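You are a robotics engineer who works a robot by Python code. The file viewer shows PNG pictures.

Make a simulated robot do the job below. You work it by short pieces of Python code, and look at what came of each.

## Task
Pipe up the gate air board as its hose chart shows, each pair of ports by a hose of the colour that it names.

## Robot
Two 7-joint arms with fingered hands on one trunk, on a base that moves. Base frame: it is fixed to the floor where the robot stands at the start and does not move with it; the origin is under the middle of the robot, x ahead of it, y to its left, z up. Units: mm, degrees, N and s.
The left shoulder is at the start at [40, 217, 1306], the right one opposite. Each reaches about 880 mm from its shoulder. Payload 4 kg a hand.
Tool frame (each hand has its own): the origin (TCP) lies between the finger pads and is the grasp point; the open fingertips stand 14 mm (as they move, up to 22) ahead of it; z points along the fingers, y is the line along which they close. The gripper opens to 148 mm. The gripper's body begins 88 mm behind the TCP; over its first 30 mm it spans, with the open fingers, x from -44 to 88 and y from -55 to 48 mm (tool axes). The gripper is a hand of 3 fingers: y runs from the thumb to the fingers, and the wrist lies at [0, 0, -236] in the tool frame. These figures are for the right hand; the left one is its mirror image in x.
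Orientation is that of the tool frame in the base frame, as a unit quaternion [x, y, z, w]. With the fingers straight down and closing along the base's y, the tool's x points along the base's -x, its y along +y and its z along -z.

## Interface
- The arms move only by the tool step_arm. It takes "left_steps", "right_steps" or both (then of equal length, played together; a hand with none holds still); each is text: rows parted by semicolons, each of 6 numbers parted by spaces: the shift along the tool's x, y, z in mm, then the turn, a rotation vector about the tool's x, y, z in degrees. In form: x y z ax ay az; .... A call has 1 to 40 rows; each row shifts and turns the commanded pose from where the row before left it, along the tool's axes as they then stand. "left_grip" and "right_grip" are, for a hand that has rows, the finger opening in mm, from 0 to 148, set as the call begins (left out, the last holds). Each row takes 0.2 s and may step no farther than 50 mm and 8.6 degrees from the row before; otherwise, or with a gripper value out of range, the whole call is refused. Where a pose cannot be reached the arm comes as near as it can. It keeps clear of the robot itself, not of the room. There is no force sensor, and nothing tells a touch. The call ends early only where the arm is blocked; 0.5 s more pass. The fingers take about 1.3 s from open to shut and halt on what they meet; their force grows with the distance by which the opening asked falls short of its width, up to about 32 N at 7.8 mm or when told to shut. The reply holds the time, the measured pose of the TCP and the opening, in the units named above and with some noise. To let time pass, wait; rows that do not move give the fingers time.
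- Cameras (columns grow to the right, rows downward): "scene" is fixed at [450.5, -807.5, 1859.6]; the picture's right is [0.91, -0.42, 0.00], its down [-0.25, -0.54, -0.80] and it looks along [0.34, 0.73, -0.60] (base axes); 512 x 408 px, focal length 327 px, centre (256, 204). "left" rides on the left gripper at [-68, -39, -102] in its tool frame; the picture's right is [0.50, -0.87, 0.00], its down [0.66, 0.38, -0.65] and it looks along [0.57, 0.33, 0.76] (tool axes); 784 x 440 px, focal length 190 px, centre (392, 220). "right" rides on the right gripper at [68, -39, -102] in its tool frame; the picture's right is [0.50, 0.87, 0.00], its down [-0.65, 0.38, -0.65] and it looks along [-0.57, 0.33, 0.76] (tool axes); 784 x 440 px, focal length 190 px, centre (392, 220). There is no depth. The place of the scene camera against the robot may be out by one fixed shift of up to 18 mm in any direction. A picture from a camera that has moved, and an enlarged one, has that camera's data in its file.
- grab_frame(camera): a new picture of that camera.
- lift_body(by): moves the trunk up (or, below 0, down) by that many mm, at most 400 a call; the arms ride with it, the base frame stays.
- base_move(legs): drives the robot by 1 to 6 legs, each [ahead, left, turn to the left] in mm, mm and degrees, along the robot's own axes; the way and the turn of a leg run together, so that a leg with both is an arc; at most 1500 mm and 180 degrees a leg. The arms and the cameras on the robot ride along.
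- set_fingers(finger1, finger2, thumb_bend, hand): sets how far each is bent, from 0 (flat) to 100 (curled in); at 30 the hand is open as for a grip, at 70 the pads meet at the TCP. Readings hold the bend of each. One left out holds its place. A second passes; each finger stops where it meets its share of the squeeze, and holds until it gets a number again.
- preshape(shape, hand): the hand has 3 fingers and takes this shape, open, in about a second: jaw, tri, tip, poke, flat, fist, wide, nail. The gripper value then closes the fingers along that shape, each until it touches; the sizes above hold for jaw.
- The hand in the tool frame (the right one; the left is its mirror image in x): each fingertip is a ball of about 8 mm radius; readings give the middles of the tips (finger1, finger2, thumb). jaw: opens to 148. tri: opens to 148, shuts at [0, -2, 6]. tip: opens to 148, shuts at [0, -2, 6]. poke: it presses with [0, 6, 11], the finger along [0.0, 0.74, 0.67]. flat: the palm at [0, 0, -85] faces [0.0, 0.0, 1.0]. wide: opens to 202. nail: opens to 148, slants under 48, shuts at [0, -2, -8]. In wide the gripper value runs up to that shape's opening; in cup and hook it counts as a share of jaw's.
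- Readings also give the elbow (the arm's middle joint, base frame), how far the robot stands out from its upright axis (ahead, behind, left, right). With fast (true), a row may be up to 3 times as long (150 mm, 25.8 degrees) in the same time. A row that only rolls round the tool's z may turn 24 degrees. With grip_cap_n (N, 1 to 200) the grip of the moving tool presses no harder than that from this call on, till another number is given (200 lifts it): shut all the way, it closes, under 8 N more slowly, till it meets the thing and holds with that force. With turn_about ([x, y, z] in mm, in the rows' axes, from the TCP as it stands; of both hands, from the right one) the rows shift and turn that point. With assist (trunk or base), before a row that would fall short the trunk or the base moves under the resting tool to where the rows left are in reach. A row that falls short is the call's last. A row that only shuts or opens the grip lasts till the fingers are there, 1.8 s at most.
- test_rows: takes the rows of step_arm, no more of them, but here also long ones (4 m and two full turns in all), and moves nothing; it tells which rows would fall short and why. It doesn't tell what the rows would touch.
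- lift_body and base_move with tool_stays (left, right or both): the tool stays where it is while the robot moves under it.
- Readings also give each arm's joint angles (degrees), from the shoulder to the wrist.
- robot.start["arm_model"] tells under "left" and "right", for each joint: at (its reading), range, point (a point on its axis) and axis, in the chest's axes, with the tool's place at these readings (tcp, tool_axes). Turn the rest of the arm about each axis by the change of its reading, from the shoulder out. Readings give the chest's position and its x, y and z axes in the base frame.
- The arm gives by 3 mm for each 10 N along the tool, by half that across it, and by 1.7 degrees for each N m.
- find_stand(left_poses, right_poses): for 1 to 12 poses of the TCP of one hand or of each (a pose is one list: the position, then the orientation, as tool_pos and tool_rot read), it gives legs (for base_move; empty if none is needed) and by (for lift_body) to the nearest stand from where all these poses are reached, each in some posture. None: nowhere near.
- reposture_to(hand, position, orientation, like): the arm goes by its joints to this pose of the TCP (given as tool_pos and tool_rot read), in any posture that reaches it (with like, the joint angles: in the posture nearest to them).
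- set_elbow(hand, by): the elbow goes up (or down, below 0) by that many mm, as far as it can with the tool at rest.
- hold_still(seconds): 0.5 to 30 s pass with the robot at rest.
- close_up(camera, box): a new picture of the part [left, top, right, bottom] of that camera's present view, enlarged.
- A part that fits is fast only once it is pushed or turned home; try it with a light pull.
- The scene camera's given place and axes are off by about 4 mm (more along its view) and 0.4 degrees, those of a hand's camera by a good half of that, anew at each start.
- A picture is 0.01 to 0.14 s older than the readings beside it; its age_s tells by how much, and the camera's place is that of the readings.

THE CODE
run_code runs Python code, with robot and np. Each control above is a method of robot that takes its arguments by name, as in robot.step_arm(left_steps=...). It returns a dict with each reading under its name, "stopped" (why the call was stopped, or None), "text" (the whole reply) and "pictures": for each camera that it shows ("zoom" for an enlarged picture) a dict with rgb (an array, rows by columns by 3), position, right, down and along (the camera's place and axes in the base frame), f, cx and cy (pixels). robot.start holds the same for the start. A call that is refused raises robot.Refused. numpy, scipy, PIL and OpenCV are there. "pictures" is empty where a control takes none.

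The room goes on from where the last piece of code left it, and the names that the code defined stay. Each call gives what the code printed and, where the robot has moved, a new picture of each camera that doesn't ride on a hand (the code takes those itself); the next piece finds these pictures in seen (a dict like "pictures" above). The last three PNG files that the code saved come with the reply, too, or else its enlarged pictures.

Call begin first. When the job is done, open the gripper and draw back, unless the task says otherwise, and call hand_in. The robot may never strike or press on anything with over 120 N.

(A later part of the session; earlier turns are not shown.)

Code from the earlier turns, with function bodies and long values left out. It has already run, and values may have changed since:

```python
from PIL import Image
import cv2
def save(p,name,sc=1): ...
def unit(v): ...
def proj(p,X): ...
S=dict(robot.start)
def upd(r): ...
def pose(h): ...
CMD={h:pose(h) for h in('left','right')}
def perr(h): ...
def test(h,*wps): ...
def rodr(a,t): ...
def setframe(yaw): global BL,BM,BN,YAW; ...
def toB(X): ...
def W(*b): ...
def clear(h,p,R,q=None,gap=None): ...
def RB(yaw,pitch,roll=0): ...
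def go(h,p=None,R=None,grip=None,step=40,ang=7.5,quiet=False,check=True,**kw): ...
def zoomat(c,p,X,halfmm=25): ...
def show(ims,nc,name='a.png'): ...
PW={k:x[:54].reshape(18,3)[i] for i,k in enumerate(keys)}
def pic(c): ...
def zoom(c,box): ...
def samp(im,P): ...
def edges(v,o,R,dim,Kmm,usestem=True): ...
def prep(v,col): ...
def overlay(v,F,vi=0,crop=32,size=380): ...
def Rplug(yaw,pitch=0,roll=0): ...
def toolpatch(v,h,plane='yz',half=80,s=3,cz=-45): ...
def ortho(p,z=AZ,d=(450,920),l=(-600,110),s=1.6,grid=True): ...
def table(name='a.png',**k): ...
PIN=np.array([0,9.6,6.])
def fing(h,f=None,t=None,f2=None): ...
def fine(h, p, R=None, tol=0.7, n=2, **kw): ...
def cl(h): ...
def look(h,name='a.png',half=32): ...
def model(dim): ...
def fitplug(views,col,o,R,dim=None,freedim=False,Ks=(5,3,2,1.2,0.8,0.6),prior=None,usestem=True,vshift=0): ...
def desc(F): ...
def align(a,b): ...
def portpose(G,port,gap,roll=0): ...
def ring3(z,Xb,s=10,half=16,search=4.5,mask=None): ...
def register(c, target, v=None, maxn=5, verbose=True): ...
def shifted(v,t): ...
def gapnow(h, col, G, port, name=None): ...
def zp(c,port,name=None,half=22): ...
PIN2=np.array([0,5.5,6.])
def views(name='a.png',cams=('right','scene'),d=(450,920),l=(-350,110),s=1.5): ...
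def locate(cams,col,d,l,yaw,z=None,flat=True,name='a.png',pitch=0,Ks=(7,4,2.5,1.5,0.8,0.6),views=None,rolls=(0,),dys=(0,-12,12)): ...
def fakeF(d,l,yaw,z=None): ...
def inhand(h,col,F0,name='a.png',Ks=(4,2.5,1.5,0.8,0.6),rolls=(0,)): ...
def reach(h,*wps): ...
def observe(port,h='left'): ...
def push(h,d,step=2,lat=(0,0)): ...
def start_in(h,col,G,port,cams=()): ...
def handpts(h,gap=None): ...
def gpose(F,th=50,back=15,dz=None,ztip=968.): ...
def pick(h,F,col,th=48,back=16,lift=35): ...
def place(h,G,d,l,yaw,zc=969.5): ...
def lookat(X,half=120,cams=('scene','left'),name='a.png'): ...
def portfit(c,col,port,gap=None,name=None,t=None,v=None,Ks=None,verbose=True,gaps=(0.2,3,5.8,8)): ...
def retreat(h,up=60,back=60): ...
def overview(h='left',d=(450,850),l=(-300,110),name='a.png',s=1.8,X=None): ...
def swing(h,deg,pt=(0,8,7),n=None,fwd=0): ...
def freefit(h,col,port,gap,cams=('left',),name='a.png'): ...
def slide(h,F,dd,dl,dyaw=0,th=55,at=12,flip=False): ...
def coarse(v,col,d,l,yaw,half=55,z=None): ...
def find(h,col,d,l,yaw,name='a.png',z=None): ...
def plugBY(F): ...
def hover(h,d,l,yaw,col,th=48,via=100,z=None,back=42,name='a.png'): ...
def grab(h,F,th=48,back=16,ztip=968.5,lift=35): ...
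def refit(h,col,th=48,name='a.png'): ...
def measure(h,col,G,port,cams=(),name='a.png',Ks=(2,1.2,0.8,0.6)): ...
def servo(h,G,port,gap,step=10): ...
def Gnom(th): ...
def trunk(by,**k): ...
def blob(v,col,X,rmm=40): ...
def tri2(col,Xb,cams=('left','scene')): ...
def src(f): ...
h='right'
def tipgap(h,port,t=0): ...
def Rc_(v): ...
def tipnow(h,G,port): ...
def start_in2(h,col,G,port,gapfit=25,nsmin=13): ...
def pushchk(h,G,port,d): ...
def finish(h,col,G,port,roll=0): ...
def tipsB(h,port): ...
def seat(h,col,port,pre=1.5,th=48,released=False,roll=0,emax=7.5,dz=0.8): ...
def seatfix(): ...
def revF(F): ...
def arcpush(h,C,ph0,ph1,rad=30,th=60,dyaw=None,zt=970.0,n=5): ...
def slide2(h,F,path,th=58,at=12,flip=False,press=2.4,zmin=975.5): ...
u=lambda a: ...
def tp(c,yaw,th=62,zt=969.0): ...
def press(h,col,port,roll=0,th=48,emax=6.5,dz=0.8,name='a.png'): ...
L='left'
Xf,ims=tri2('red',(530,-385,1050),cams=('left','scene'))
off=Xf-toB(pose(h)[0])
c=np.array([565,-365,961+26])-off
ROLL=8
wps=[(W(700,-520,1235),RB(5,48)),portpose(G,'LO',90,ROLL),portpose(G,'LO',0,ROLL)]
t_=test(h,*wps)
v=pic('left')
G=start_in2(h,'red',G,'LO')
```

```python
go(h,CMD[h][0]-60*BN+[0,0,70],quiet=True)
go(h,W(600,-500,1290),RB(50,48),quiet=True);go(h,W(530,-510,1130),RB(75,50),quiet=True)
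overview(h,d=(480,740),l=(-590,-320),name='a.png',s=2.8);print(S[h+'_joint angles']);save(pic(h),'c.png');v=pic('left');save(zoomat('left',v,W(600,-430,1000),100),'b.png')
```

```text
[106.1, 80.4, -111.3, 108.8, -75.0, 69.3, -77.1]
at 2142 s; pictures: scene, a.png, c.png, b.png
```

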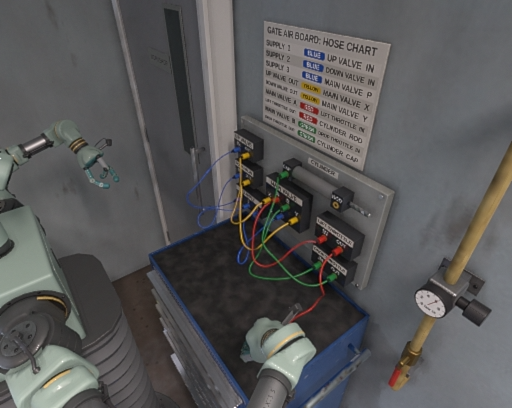

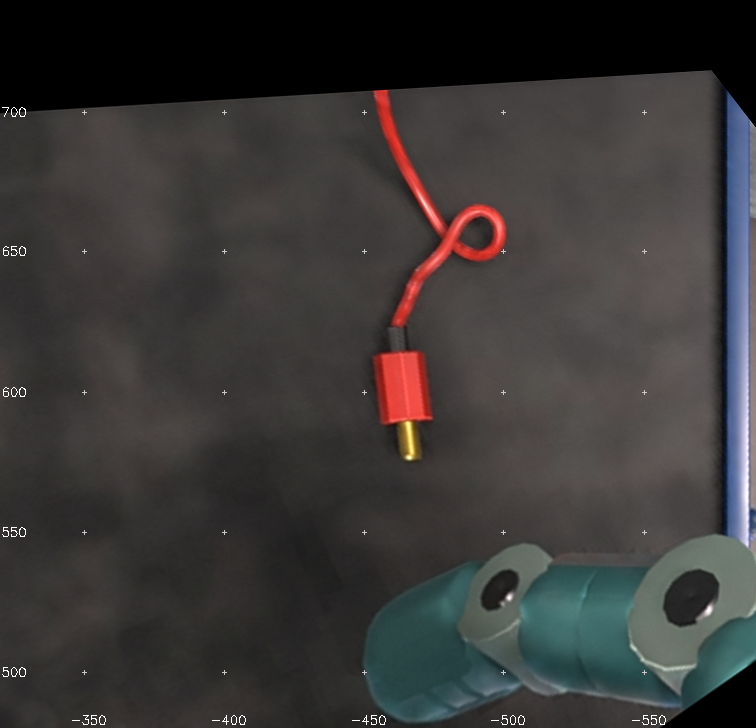

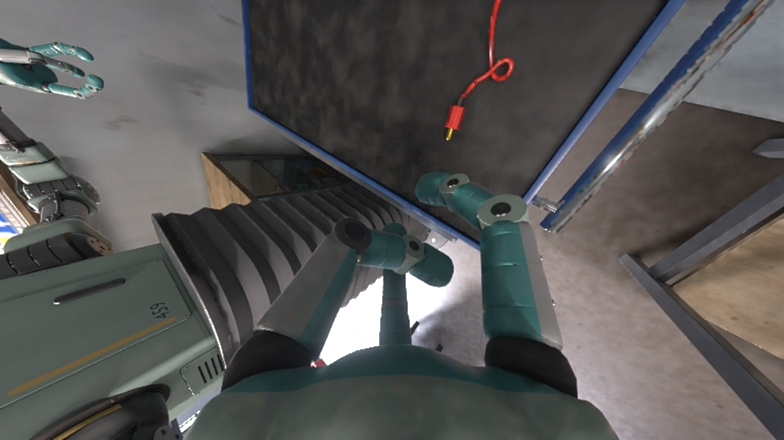

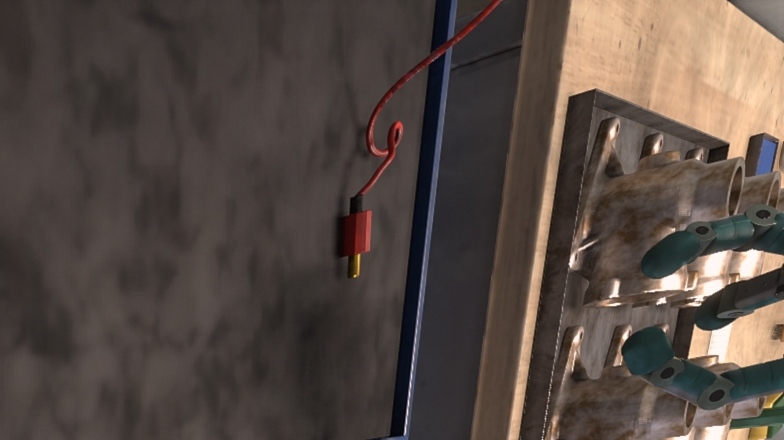

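```python
arcpush(h,(624,-462),185,102,rad=31,th=65,n=6)
go(h,W(570,-500,1090),RB(70,52),quiet=True)
overview(h,d=(520,740),l=(-570,-340),name='a.png',s=3);print(S[h+'_joint angles']);v=pic('left');save(zoomat('left',v,W(600,-430,1000),100),'b.png')
```

```text
every row is in reach
right fingertips at the last pose, as now bent (base frame): [[686.0, -302.0, 971.0], [678.0, -286.0, 971.0], [646.0, -310.0, 1001.0]]
[100.8, 74.1, -112.8, 105.1, -76.0, 58.8, -68.9]
at 2160 s; pictures: scene, a.png, b.png
```

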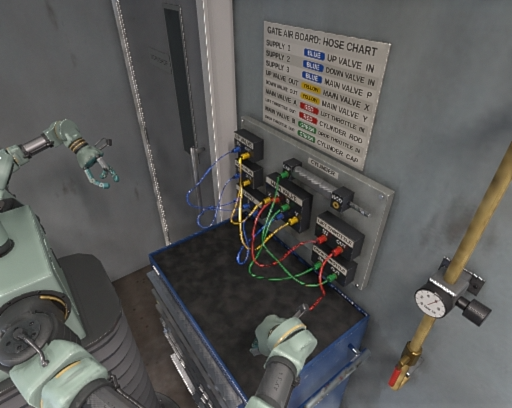

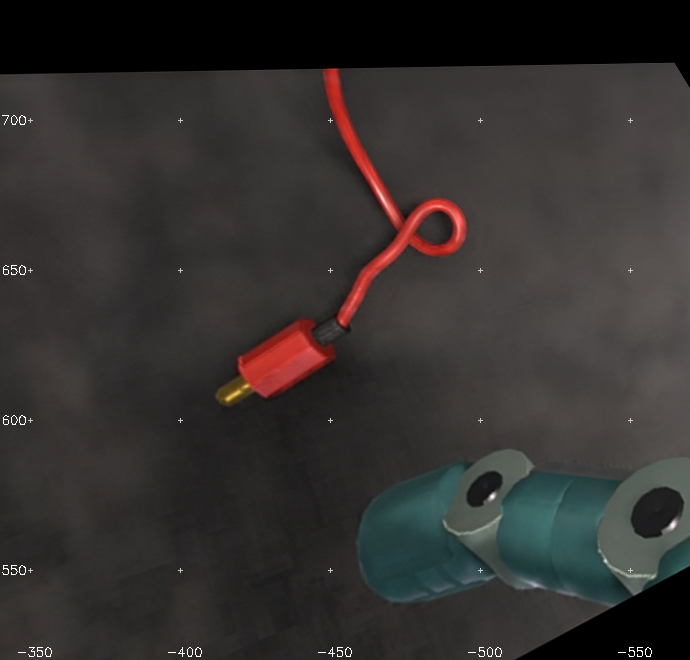

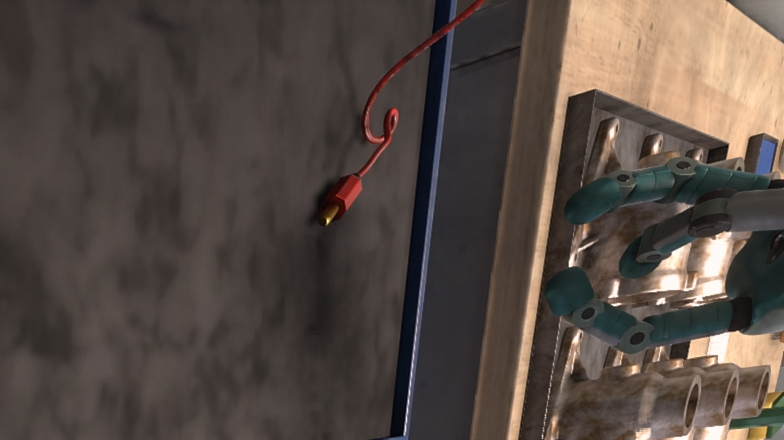

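```python
def fit3(h,col,d,l,yaw,pits=(0,12),name='a.png'):
    best=None
    for pit in pits:
        try: F=locate([h],col,d,l,yaw,z=966,flat=False,pitch=pit,name=None,dys=(0,),Ks=(5,3,1.5,0.8,0.6))
        except RuntimeError: continue
        if best is None or F['inl']>best['inl']: best=F
    F=best;vp=F['views'][0]['position'];F['o']=vp+(F['o']-vp)*(966-vp[2])/(F['o'][2]-vp[2])
    if name: show([F['im']],1,name)
    F['pitch']=np.degrees(np.arcsin(-F['R'][2,0]));print(toB(F['o']),F['pitch']);return F
F=fit3(h,'red',615,-424,118,name='b.png')
th_=46+max(0,F['pitch']);p,R=gpose(F,th=th_,back=15,ztip=968.5)
wps=[(W(585,-490,1060),RB(110,th_)),(p-24*R[:,2]+[0,0,14],R),(p,R)]
t_=test(h,*wps);print(t_[:300],[clear(h,*w).round() for w in wps]);assert 'every row' in t_
for w in wps[:2]: go(h,*w,step=20,quiet=True)
F=fit3(h,'red',*plugBY(F),pits=(F['pitch'],));v=pic('left');save(zoomat('left',v,W(660,-450,1030),130),'c.png')
```

```text
o=[ 614.35 -425.55  966.05] yaw=121.6 pitch=2.7 roll=-0.8 n=[92] ns=[28] rms=0.08 med=0.04 inl 88
o=[ 614.37 -425.59  966.19] yaw=121.5 pitch=2.7 roll=-1.0 n=[93] ns=[28] rms=0.08 med=0.04 inl 88
[ 614.35 -425.52  966.  ] 2.7293626188583704
every row is in reach
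right fingertips at the last pose, as now bent (base frame): [[719.0, -280.0, 970.0], [689.0, -309.0, 970.0], [733.0, -324.0, 992.0]] [array([ 80., 103., 166., 202., 108., 793.]), array([ 33.,  56., 102., 130.,  77., 768.]), array([  1.,  24., 105., 138.,  92., 756.])]
o=[ 614.51 -425.68  967.53] yaw=123.4 pitch=2.0 roll=-0.6 n=[75] ns=[29] rms=0.07 med=0.04 inl 69
[ 613.53 -425.52  966.  ] 2.0317688202675797
at 2164 s; pictures: scene, b.png, a.png, c.png
```

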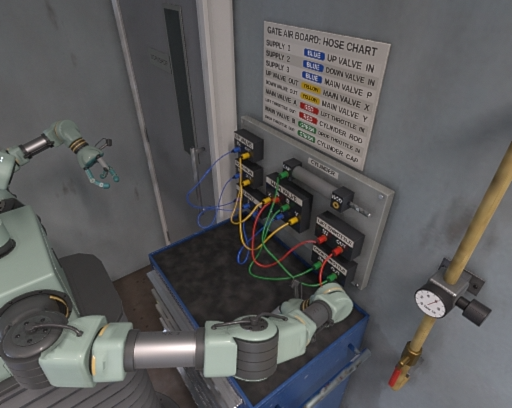

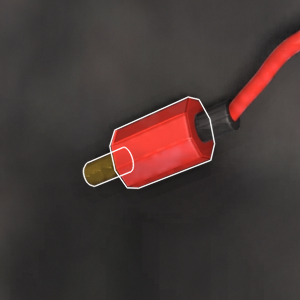

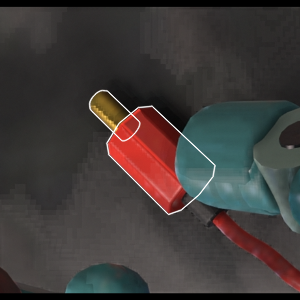

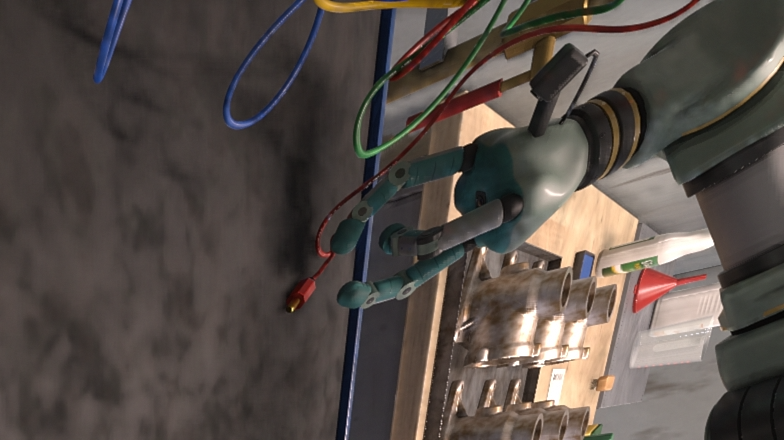

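```python
ROLL=0;Gn=Gnom(48);p,R=gpose(F,th=47,back=15,ztip=968.5)
wps=[(p,R),(W(575,-445,1080),RB(105,47)),(W(580,-460,1230),RB(60,46)),(W(660,-455,1340),RB(8,46)),portpose(Gn,'ROD',90,ROLL),portpose(Gn,'ROD',0,ROLL)]
t_=test(h,*wps);print(t_[:400]);print([clear(h,*w).round() for w in wps])
assert 'every row' in t_
G=pick(h,F,'red',th=47,back=15,lift=22);print(S[h+'_fingertips'])
for w in wps[1:4]: go(h,*w,step=22,ang=6,quiet=True)
G=inhand(h,'red',G,rolls=(0,-12,12));t=np.array(S[h+'_fingertips'][:2]);print(np.linalg.norm(t[0]-t[1]),t)
go(h,*portpose(G,'ROD',90,ROLL),step=20);save(pic(h),'c.png');print(S[h+'_joint angles']);v=pic('left');save(zoomat('left',v,W(720,-450,1250),150),'b.png')
```

```text
every row is in reach
right fingertips at the last pose, as now bent (base frame): [[908.0, -268.0, 1342.0], [899.0, -227.0, 1342.0], [863.0, -257.0, 1364.0]]
[array([  1.,  24.,  99., 131.,  87., 758.]), array([100., 123., 177., 218., 141., 747.]), array([250., 273., 215., 255., 207., 734.]), array([360., 383., 182., 223., 205., 702.]), array([375., 398., 104., 145., 176., 719.]), array([375., 398.,  14.,  55., 154., 773.])]
at grasp [-0.12  0.24  1.69] tips z [np.float64(969.2), np.float64(969.8)] pinch width 25.8 [-0.1   4.45  6.  ]
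inhand th=47.0 side=0.6 back=14.5 dx=1.9 tips above axis=2.7 ot=[ 1.94 -4.27 17.82] n=[62] ns=[30] inl=54 med=0.07
[[12.8, 5.0, 5.7], [-13.0, 3.9, 6.3], [0.1, 28.3, -37.8]]
inhand th=47.4 side=1.1 back=15.9 dx=0.5 tips above axis=3.0 ot=[ 0.91 -4.9  19.28] n=[53] ns=[29] inl=52 med=0.04
26.25528518222569 [[ 13.2   5.6   6.4]
 [-13.    3.9   6.3]]
right at [ 821.7 -265.2 1355.4] err [ 2.52  3.51 -0.57] [-0.04  0.21  0.25] gap 36.1
[128.8, 41.9, -112.0, 94.2, -116.2, 77.1, 31.2]
Traceback (most recent call last):
  File "code260", line 8, in <module>
    go(h,*portpose(G,'ROD',90,ROLL),step=20);save(pic(h),'c.png');print(S[h+'_joint angles']);v=pic('left');save(zoomat('left',v,W(720,-450,1250),150),'b.png')
                                                                                                            ~~~~^^^^^^^^^^^^^^^^^^^^^^^^^^^^^^^^^^^^^^^^^^^^^^^
  File "code1", line 4, in save
    im=Image.fromarray(np.asarray(p['rgb']).astype(np.uint8))
                                  ~^^^^^^^
TypeError: 'NoneType' object is not subscriptable
at 2177 s; pictures: scene, a.png, c.png
```

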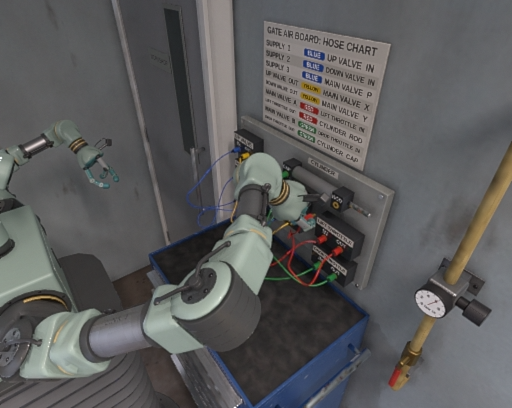

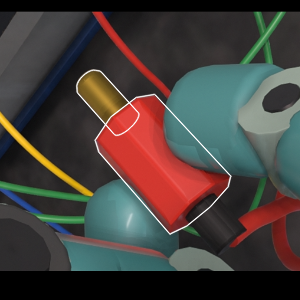

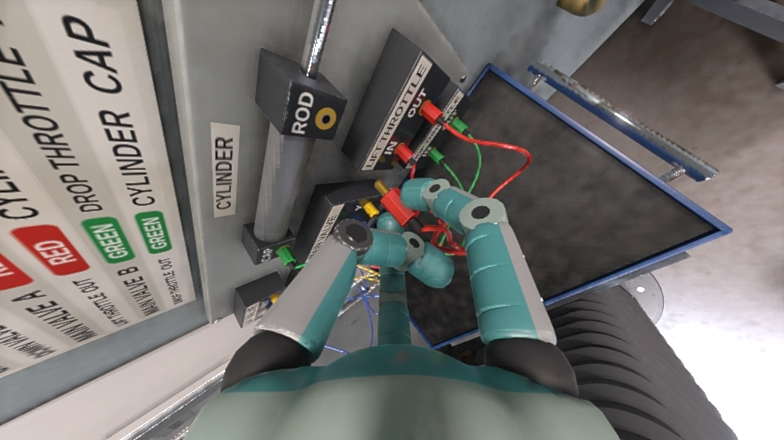

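```python
go(h,*portpose(G,'ROD',42,ROLL),step=15,quiet=True);G=measure(h,'red',G,'ROD')
G=start_in2(h,'red',G,'ROD');print(cl(h),S[h+'_joint angles'])
```

```text
tip-port [-25.62   4.    -0.23] (own [-25.62   4.    -0.23]) yaw -0.4 up 0.2 th 47.9 n [54] ns [30] med 0.06 t [ 1.   0.9 -0.4]
tip-port [-11.41  -0.27   0.62] (own [-11.41  -0.27   0.62]) yaw -0.7 up 0.6 th 48.3 n [54] ns [30] med 0.04 t [1.3 1.6 0.1]
tip [-3.2 -0.2  0.2]
push 6.7 err [2.8 3.4 0.3]; [2.8 0.1 0.1] [0.3 4.9 6.4]
[380. 403.  17.  57. 153. 608.] [121.7, 33.8, -109.8, 72.4, -110.9, 73.4, 19.0]
at 2183 s; pictures: scene, a.png
```

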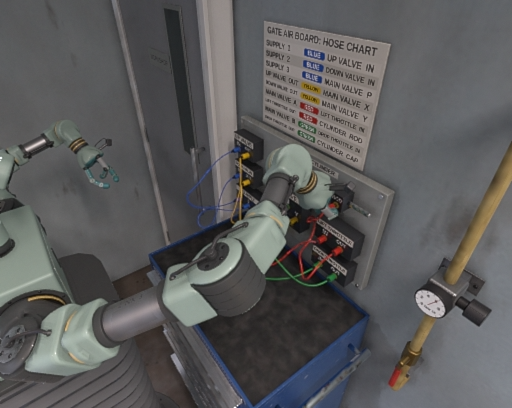

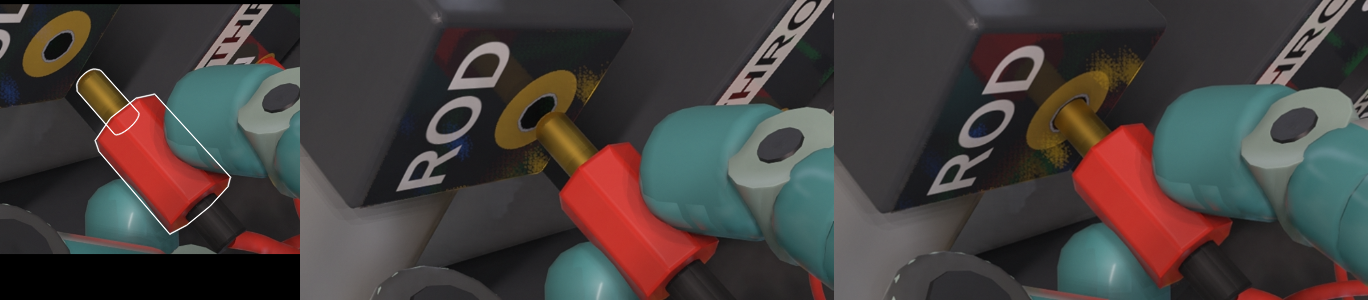

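```python
F=finish(h,'red',G,'ROD',roll=0);save(zp(h,'ROD',half=18),'b.png')
```

```text
push 3.0 err [ 2.   4.5 -0. ]; [ 4.6 -0.1  0.5] [0.6 5.6 5.8]
push 2.5 err [2.3 2.3 1.1]; [ 6.1 -0.4  1.5] [0.2 6.4 5.7]
push 1.5 err [2.4 3.3 0.5]; ROD right front-port [-6.26  0.09 -0.55] yaw/up [-0.36  1.85] n [63] inl 56 t [ 0.99  1.3  -0.8 ]
tips [-16.2  -1.3   4.1]
push 5.0 err [-0.   2.8 -0.7]; gap 5.7 (49) tips [-14.7  -1.3   0.9]
push 4.0 err [-1.7  3.4  0.5]; gap 5.3 (48) tips [-13.2   0.5   2.1]
push 3.0 err [-0.8  3.6  0.1]; gap 2.6 (36) tips [-8.7  0.5  1.8]
push 2.5 err [-1.4  4.  -0.4]; gap 1.4 (34) tips [-4.2  0.8  2.2]
push 2.0 err [-3.2  4.2  0.1]; gap -3.0 (34) tips [-5.3  0.2  2.1]
push 2.0 err [-2.3  4.3  2.5]; gap -0.2 (34) tips [-7.1 -0.8 -1.3]
push 1.5 err [-4.5  3.6  2. ]; 
ROD right front-port [0.36 0.07 0.  ] yaw/up [-0.15  0.01] n [52] inl 47 t [ 0.74 -0.1  -0.62]
ROD SEATED
at 2200 s; pictures: scene, a.png, b.png
```

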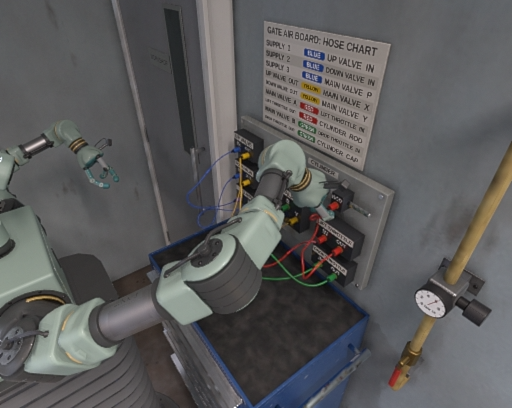

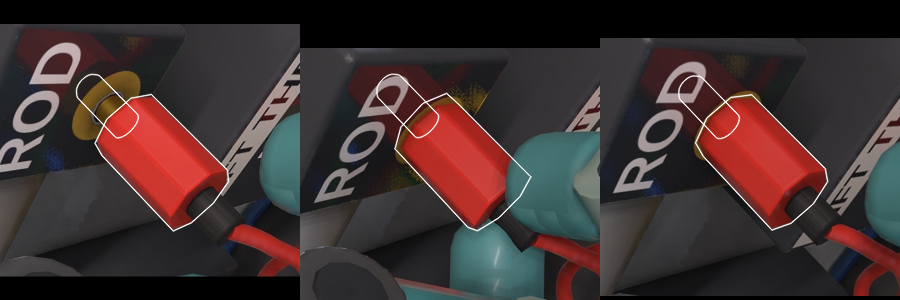

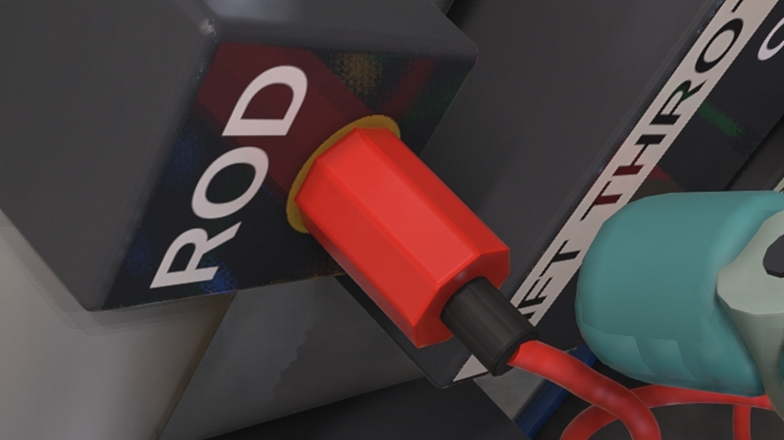

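```python
def portcrop(c,port,v=None,half=17,size=300):
    v=pic(c) if v is None else v
    z=zoomat(c,v,PW[port]-4*BN,16)
    if z is None: return None
    X=PW[port];u0=proj(z,X);u1=proj(z,X-BN);dvec=X-z['position'];dist=np.linalg.norm(dvec)
    w=unit(np.cross(BN,dvec));u2=proj(z,X+w)
    ang=np.degrees(np.arcsin(abs(unit(dvec)@BN)));ex=(u1-u0)/np.cos(np.radians(ang));ey=u2-u0
    if ex[0]*ey[1]-ex[1]*ey[0]<0: ey=-ey
    g=(np.arange(size)-size/2)*2*half/size;gx,gy=np.meshgrid(g+5,g)
    mp=u0+gx[...,None]*ex+gy[...,None]*ey
    im=cv2.remap(np.asarray(z['rgb']).astype(np.uint8),(mp[...,0]-.5).astype(np.float32),(mp[...,1]-.5).astype(np.float32),cv2.INTER_CUBIC)
    im=np.ascontiguousarray(np.clip(255*(im/255.)**0.75,0,255).astype(np.uint8))
    cv2.putText(im,f'{port} {dist:.0f}mm {ang:.0f}deg',(4,16),0,0.55,(255,255,255),1);return im
def inspect_(c,ports,name='a.png',nc=5):
    v=pic(c);ims=[portcrop(c,p_,v) for p_ in ports];ims=[i for i in ims if i is not None];show(ims,min(nc,len(ims)),name)
go(h,CMD[h][0]-50*BN+[0,0,50],quiet=True)
inspect_(h,['ROD','LO','LI','TO','TI','CAP'],name='b.png',nc=3)
Rv_=rodr(BN,np.radians(65))@RB(0,58)
wps=[(W(700,-540,1380),rodr(BN,np.radians(35))@RB(0,52)),(W(740,-570,1270),Rv_),(W(775,-560,1200),Rv_)]
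t_=test(h,*wps);print(t_[:300],[clear(h,*w).round() for w in wps])
```

```text
every row is in reach
right fingertips at the last pose, as now bent (base frame): [[872.0, -378.0, 1175.0], [868.0, -361.0, 1214.0], [839.0, -403.0, 1207.0]] [array([391., 414., 147., 185., 108., 841.]), array([274., 296., 112., 140.,  54., 886.]), array([203., 226.,  76., 105.,  19., 885.])]
at 2201 s; pictures: scene, b.png
```

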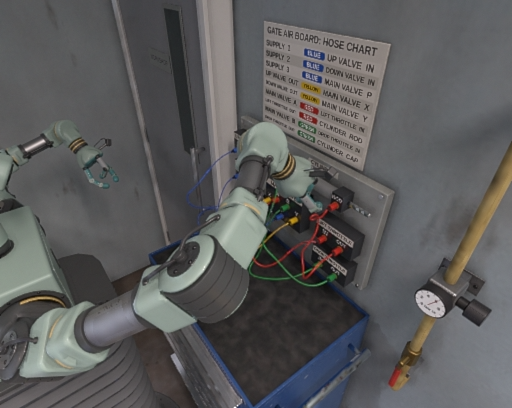

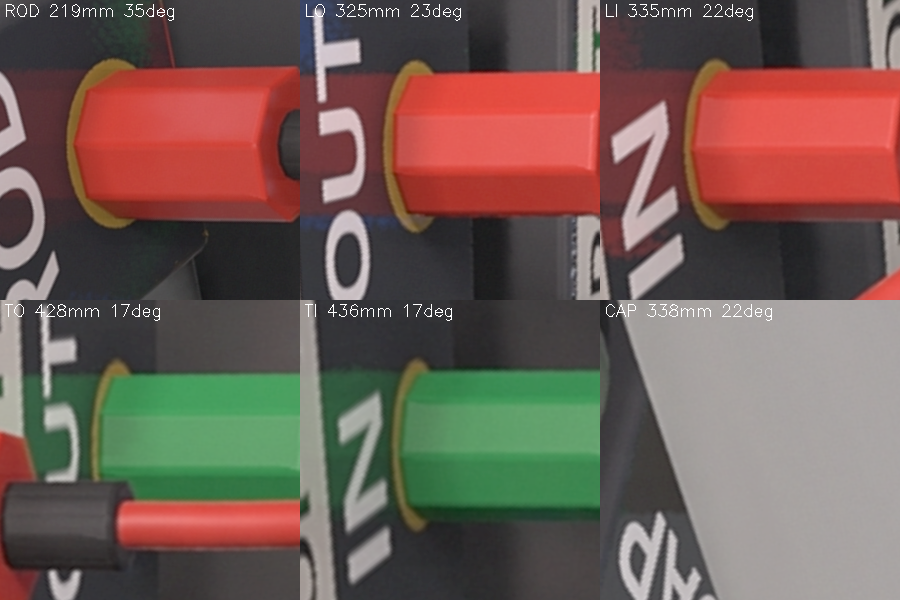

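```python
Rv_=rodr(BN,np.radians(40))@RB(0,62)
wps=[(W(700,-570,1370),rodr(BN,np.radians(30))@RB(0,55)),(W(740,-575,1250),Rv_),(W(750,-570,1160),Rv_)]
t_=test(h,*wps);c_=[clear(h,*w).round() for w in wps];print(t_[:300],c_)
assert 'every row' in t_ and min(c.min() for c in c_)>35
for w in wps: go(h,*w,step=25,quiet=True)
robot.hold_still(seconds=0.7)
inspect_(h,['TO','TI','LO','LI'],name='b.png',nc=4);save(pic(h),'c.png');print(cl(h))
```

```text
every row is in reach
right fingertips at the last pose, as now bent (base frame): [[851.0, -404.0, 1138.0], [844.0, -372.0, 1165.0], [818.0, -415.0, 1176.0]] [array([382., 405., 150., 182., 100., 863.]), array([261., 284., 113., 137.,  46., 883.]), array([171., 194., 102., 127.,  36., 875.])]
[170. 193.  99. 124.  33. 654.]
at 2207 s; pictures: scene, b.png, c.png
```

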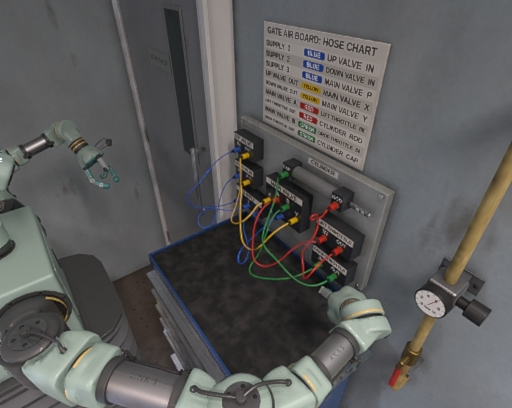

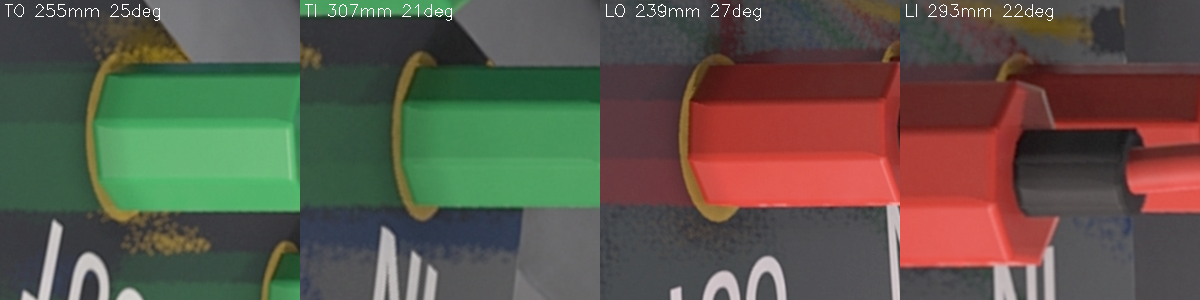

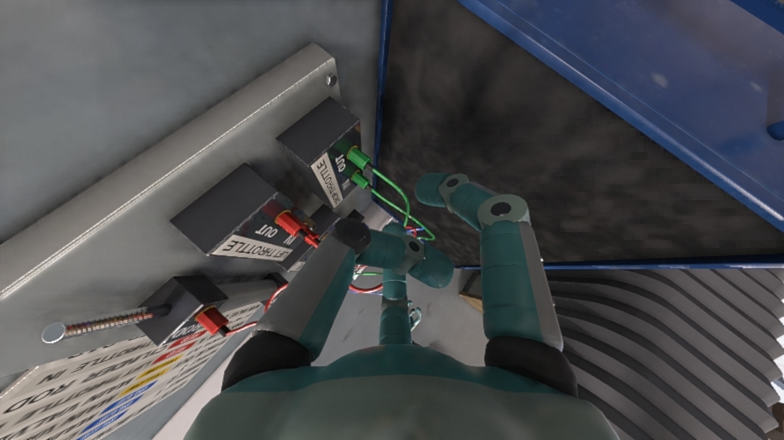

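```python
for w in wps[1::-1]: go(h,*w,step=30,quiet=True)
go(h,W(690,-400,1440),RB(0,60),quiet=True)
w=(W(770,-290,1400),RB(0,62));print(clear(h,*w).round());go(h,*w,quiet=True);robot.hold_still(seconds=0.7)
inspect_(h,['CAP','A','B','X','Y','P'],name='a.png',nc=3)
Rl=rodr(BN,np.radians(-50))@RB(0,58)
wl=[(W(620,200,1300),RB(-20,50)),(W(720,150,1290),Rl),(W(745,125,1260),Rl)]
t_=test(L,*wl);c_=[clear(L,*w).round() for w in wl];print(t_[:300],c_)
```

```text
[422. 445.  78. 107. 304. 631.]
every row is in reach
left fingertips at the last pose, as now bent (base frame): [[695.0, 286.0, 1237.0], [701.0, 258.0, 1271.0], [657.0, 285.0, 1272.0]] [array([332., 355., 259., 188., 872., 446.]), array([304., 327., 141.,  90., 802., 375.]), array([271., 294., 108.,  65., 776., 359.])]
at 2214 s; pictures: scene, a.png
```

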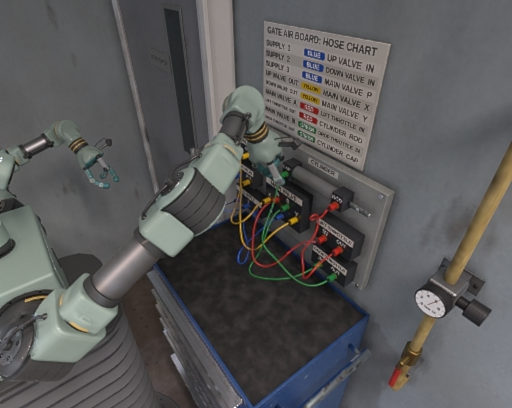

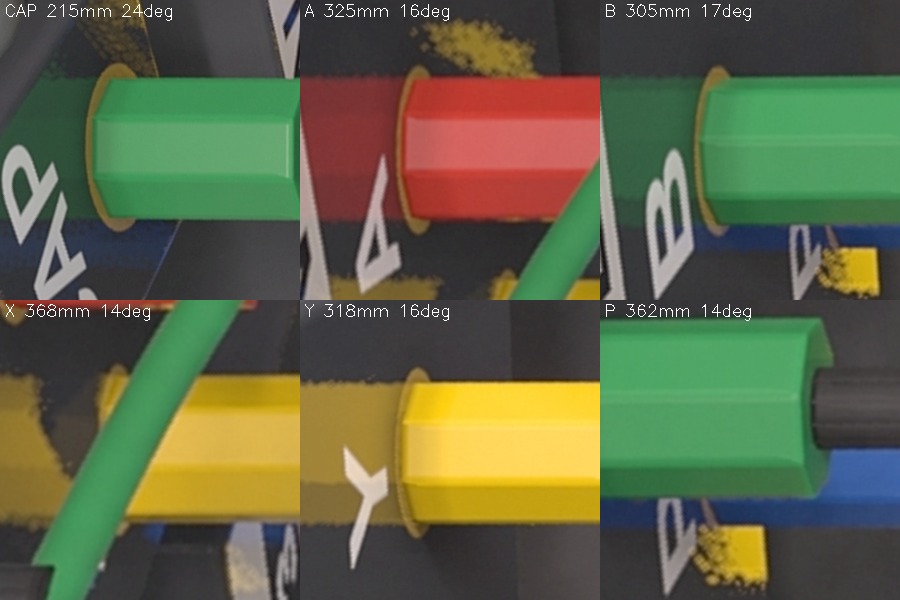

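```python
w=(W(765,-130,1420),RB(0,62));t_=test(h,w);print(t_[:200],clear(h,*w).round())
if 'every row' not in t_: w=(W(750,-160,1420),RB(10,60))
go(h,*w,quiet=True);robot.hold_still(seconds=0.7)
inspect_(h,['X','P','UO','DO','S3','S2'],name='a.png',nc=3)
go(h,W(620,-330,1400),RB(20,50),quiet=True)
for w in wl: go(L,*w,step=25,quiet=True)
robot.hold_still(seconds=0.7);inspect_(L,['UI','UO','DI','DO','S1','S2','S3','P'],name='b.png',nc=4);save(pic(L),'c.png')
```

```text
right hand would fall short: row 1 (row 1: the arm would meet the robot's body; short by 24.0 mm and 0.0 degrees; no clear posture reaches the last pose from here; it does with the base 100.0 mm ahead [442. 465.  83. 112. 464. 505.]
at 2226 s; pictures: scene, a.png, b.png, c.png
```

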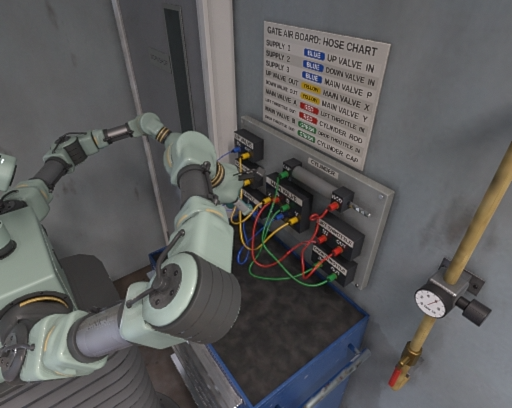

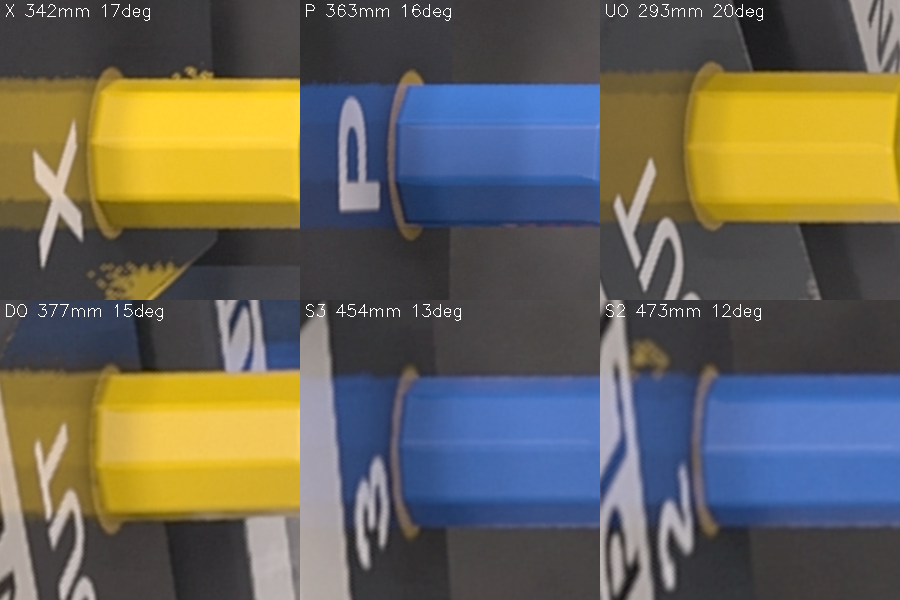

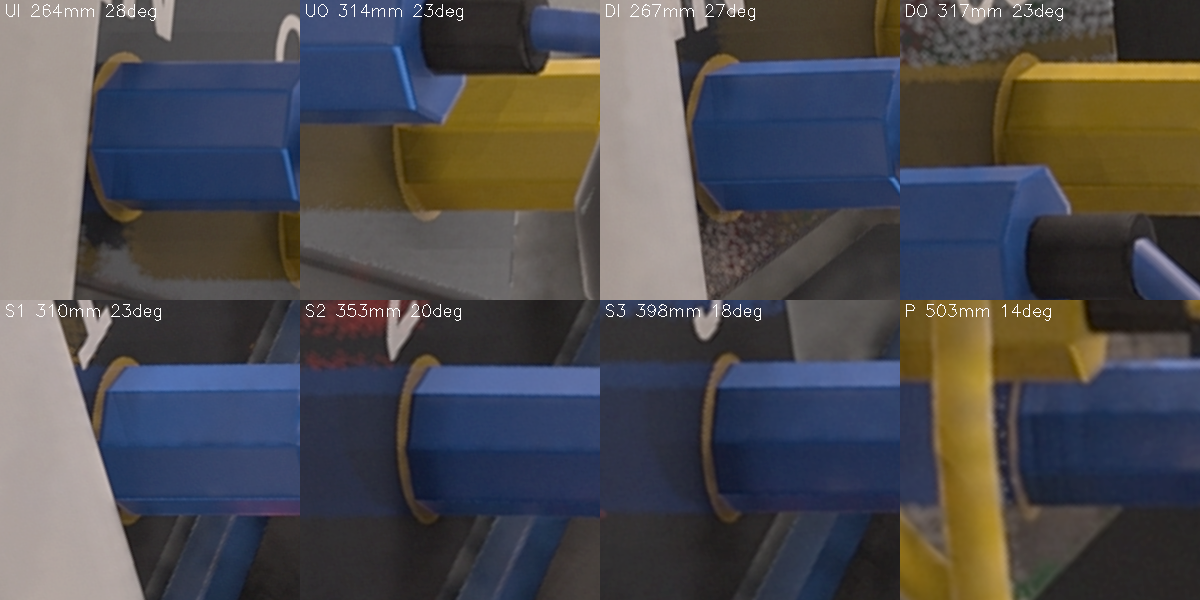

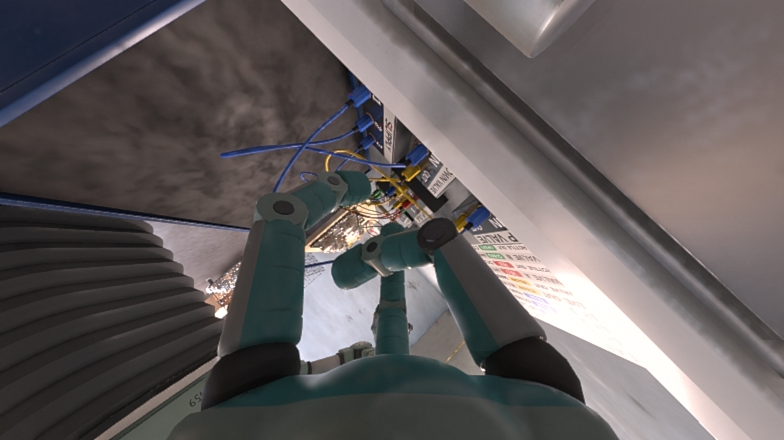

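```python
for w in wl[1::-1]: go(L,*w,step=30,quiet=True)
go(L,W(470,280,1220),RB(-50,45),quiet=True)
def crop2(h,port): return portcrop(h,port,half=13,size=340)
def pulltest(h,port,roll=0,th=48,steps=(3,2,2),name='a.png'):
    up=rodr(BN,np.radians(roll))@[0,0,1];R=rodr(BN,np.radians(roll))@RB(0,th)
    go(h,PW[port]-75*BN-R@PIN2+40*up,R,quiet=True,step=25);go(h,PW[port]-40*BN-R@PIN2+10*up,R,quiet=True,step=10)
    go(h,PW[port]-17*BN-R@PIN+1.0*up,R,quiet=True,step=8);es=[]
    for i in range(3): upd(robot.hold_still(seconds=0.5));es.append(perr(h)[0])
    e=np.mean(es,0);go(h,CMD[h][0]-e-np.array([0.6,0.5,0.8])@BM.T,R,quiet=True);ims=[crop2(h,port)];e0=toB(e)[0]
    upd(robot.set_fingers(hand=h,finger1=64,finger2=64));go(h,CMD[h][0]-3*up,quiet=True)
    upd(robot.set_fingers(hand=h,finger1=73,finger2=73));print(S[h+'_fingertips'],e0)
    for d in steps:
        e=push(h,-d,step=2);print(S[h+'_fingertips'][:2]);ims.append(crop2(h,port))
    go(h,CMD[h][0]+(sum(steps)-1)*BN,quiet=True,check=False,step=3)
    upd(robot.set_fingers(hand=h,finger1=61,finger2=61));go(h,PW[port]-17*BN-R@PIN+3.0*up,R,quiet=True);ims.append(crop2(h,port));show(ims,min(4,len(ims)),name)
    go(h,PW[port]-40*BN-R@PIN2+14*up,R,quiet=True,step=8)
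pulltest(h,'CAP',steps=(4,3))
```

```text
[[13.1, 4.2, 7.5], [-13.2, 4.7, 6.0], [-0.4, 28.7, -38.0]] 0.9609846574811879
push -4.0 err [ 1.8  3.7 -1.8]; [[13.1, 4.2, 7.5], [-14.0, 4.4, 8.1]]
push -3.0 err [ 3.2  3.4 -1.3]; [[13.3, 3.5, 7.7], [-13.9, 4.8, 8.3]]
at 2250 s; pictures: scene, a.png
```

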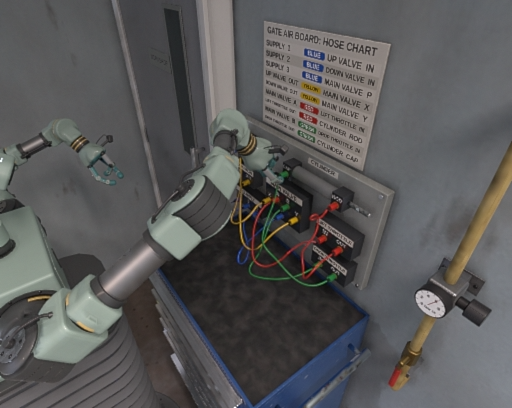

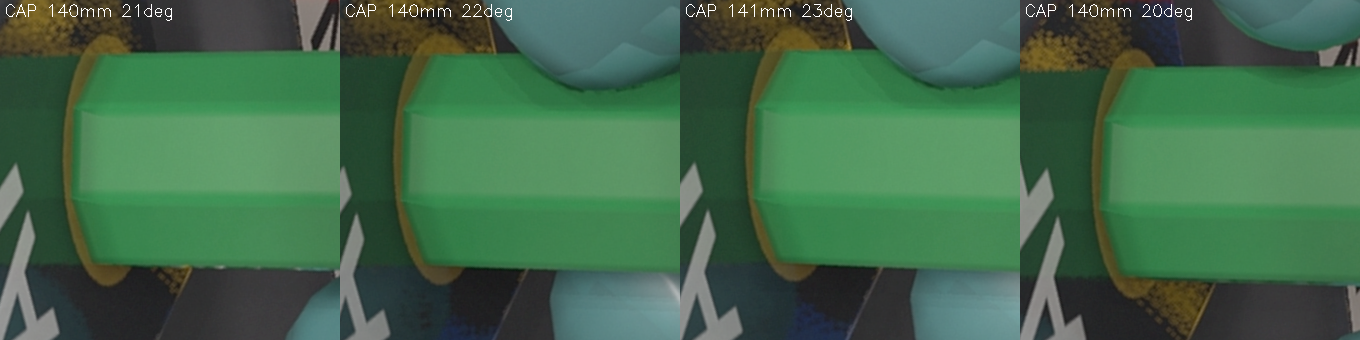

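```python
go(h,CMD[h][0]-80*BN+[0,0,60],quiet=True)
go(h,W(560,-380,1250),RB(15,20),quiet=True);robot.hold_still(seconds=0.5)
def faceview(c,l=(-540,90),z=(960,1400),s=2.0,d=800,name='a.png',v=None):
    v=pic(c) if v is None else v
    zz=zoomat(c,v,W(d,np.mean(l),np.mean(z)),0.42*max(l[1]-l[0],z[1]-z[0]));v=zz if zz is not None else v
    ll=l[1]-(np.arange(int((l[1]-l[0])*s))+0.5)/s;zs=z[1]-(np.arange(int((z[1]-z[0])*s))+0.5)/s
    Lg,Zg=np.meshgrid(ll,zs);X=np.stack([np.full_like(Lg,d),Lg,Zg],-1)@BM.T;uv=proj(v,X).astype(np.float32)
    Image.fromarray(cv2.remap(np.asarray(v['rgb']).astype(np.uint8),uv[...,0]-.5,uv[...,1]-.5,cv2.INTER_CUBIC)).save(name)
faceview(h,l=(-560,-140),z=(980,1390),s=2.2,name='a.png')
go(L,W(540,-60,1230),RB(-10,20),quiet=True);robot.hold_still(seconds=0.5);faceview(L,l=(-330,90),z=(980,1390),s=2.2,name='b.png')
save(zoom('scene',[175,120,385,300]),'c.png',2)
```

```text
Traceback (most recent call last):
  File "code268", line 2, in <module>
    go(h,W(560,-380,1250),RB(15,20),quiet=True);robot.hold_still(seconds=0.5)
    ~~^^^^^^^^^^^^^^^^^^^^^^^^^^^^^^^^^^^^^^^^^
  File "code13", line 9, in go
    if 'every row is in reach' not in t: raise RuntimeError(t.split('\n')[0])
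                                         ^^^^^^^^^^^^^^^^^^^^^^^^^^^^^^^^^^^^
RuntimeError: right hand would fall short: row 6, 7, 8 (row 6: joint 4, 5 at its end (1 is at the shoulder); short by 3.0 mm and 0.0 degrees; the last pose is in reach with the trunk moved by -200.0 mm; with assist the robot looks for a place from which the rows are in reach)
at 2251 s; pictures: scene
```

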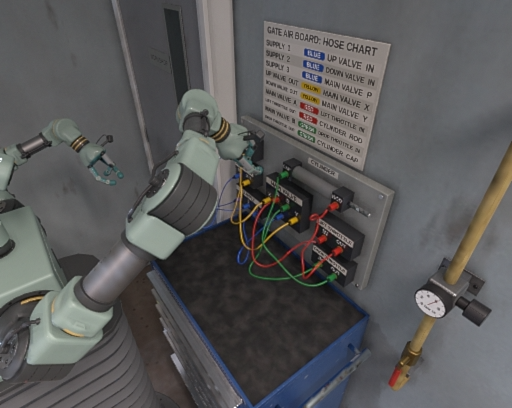

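```python
def faceview(c,l=(-540,90),z=(960,1400),s=2.0,d=800,name='a.png',v=None):
    v=pic(c) if v is None else v
    zz=zoomat(c,v,W(d,np.mean(l),np.mean(z)),0.42*max(l[1]-l[0],z[1]-z[0]));v=zz if zz is not None else v
    ll=l[1]-(np.arange(int((l[1]-l[0])*s))+0.5)/s;zs=z[1]-(np.arange(int((z[1]-z[0])*s))+0.5)/s
    Lg,Zg=np.meshgrid(ll,zs);X=np.stack([np.full_like(Lg,d),Lg,Zg],-1)@BM.T;uv=proj(v,X).astype(np.float32)
    Image.fromarray(cv2.remap(np.asarray(v['rgb']).astype(np.uint8),uv[...,0]-.5,uv[...,1]-.5,cv2.INTER_CUBIC)).save(name)
go(h,W(580,-380,1330),RB(20,40),quiet=True)
for w in [(W(560,-370,1130),RB(30,25)),(W(570,-380,1160),RB(35,32)),(W(570,-380,1180),RB(35,38))]:
    if reach(h,w): go(h,*w,quiet=True);print(toB(w[0]));break
robot.hold_still(seconds=0.5);faceview(h,l=(-560,-140),z=(980,1390),s=2.2,name='a.png')
for w in [(W(560,-60,1130),RB(-30,25)),(W(570,-50,1160),RB(-35,32)),(W(570,-50,1180),RB(-35,38))]:
    if reach(L,w) and clear(L,*w).min()>60: go(L,*w,quiet=True);print(toB(w[0]));break
robot.hold_still(seconds=0.5);faceview(L,l=(-330,90),z=(980,1390),s=2.2,name='b.png')
save(zoom('scene',[175,120,385,300]),'c.png',2)
```

```text
[ 570. -380. 1160.]
[ 570.  -50. 1160.]
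at 2259 s; pictures: scene, a.png, b.png, c.png
```

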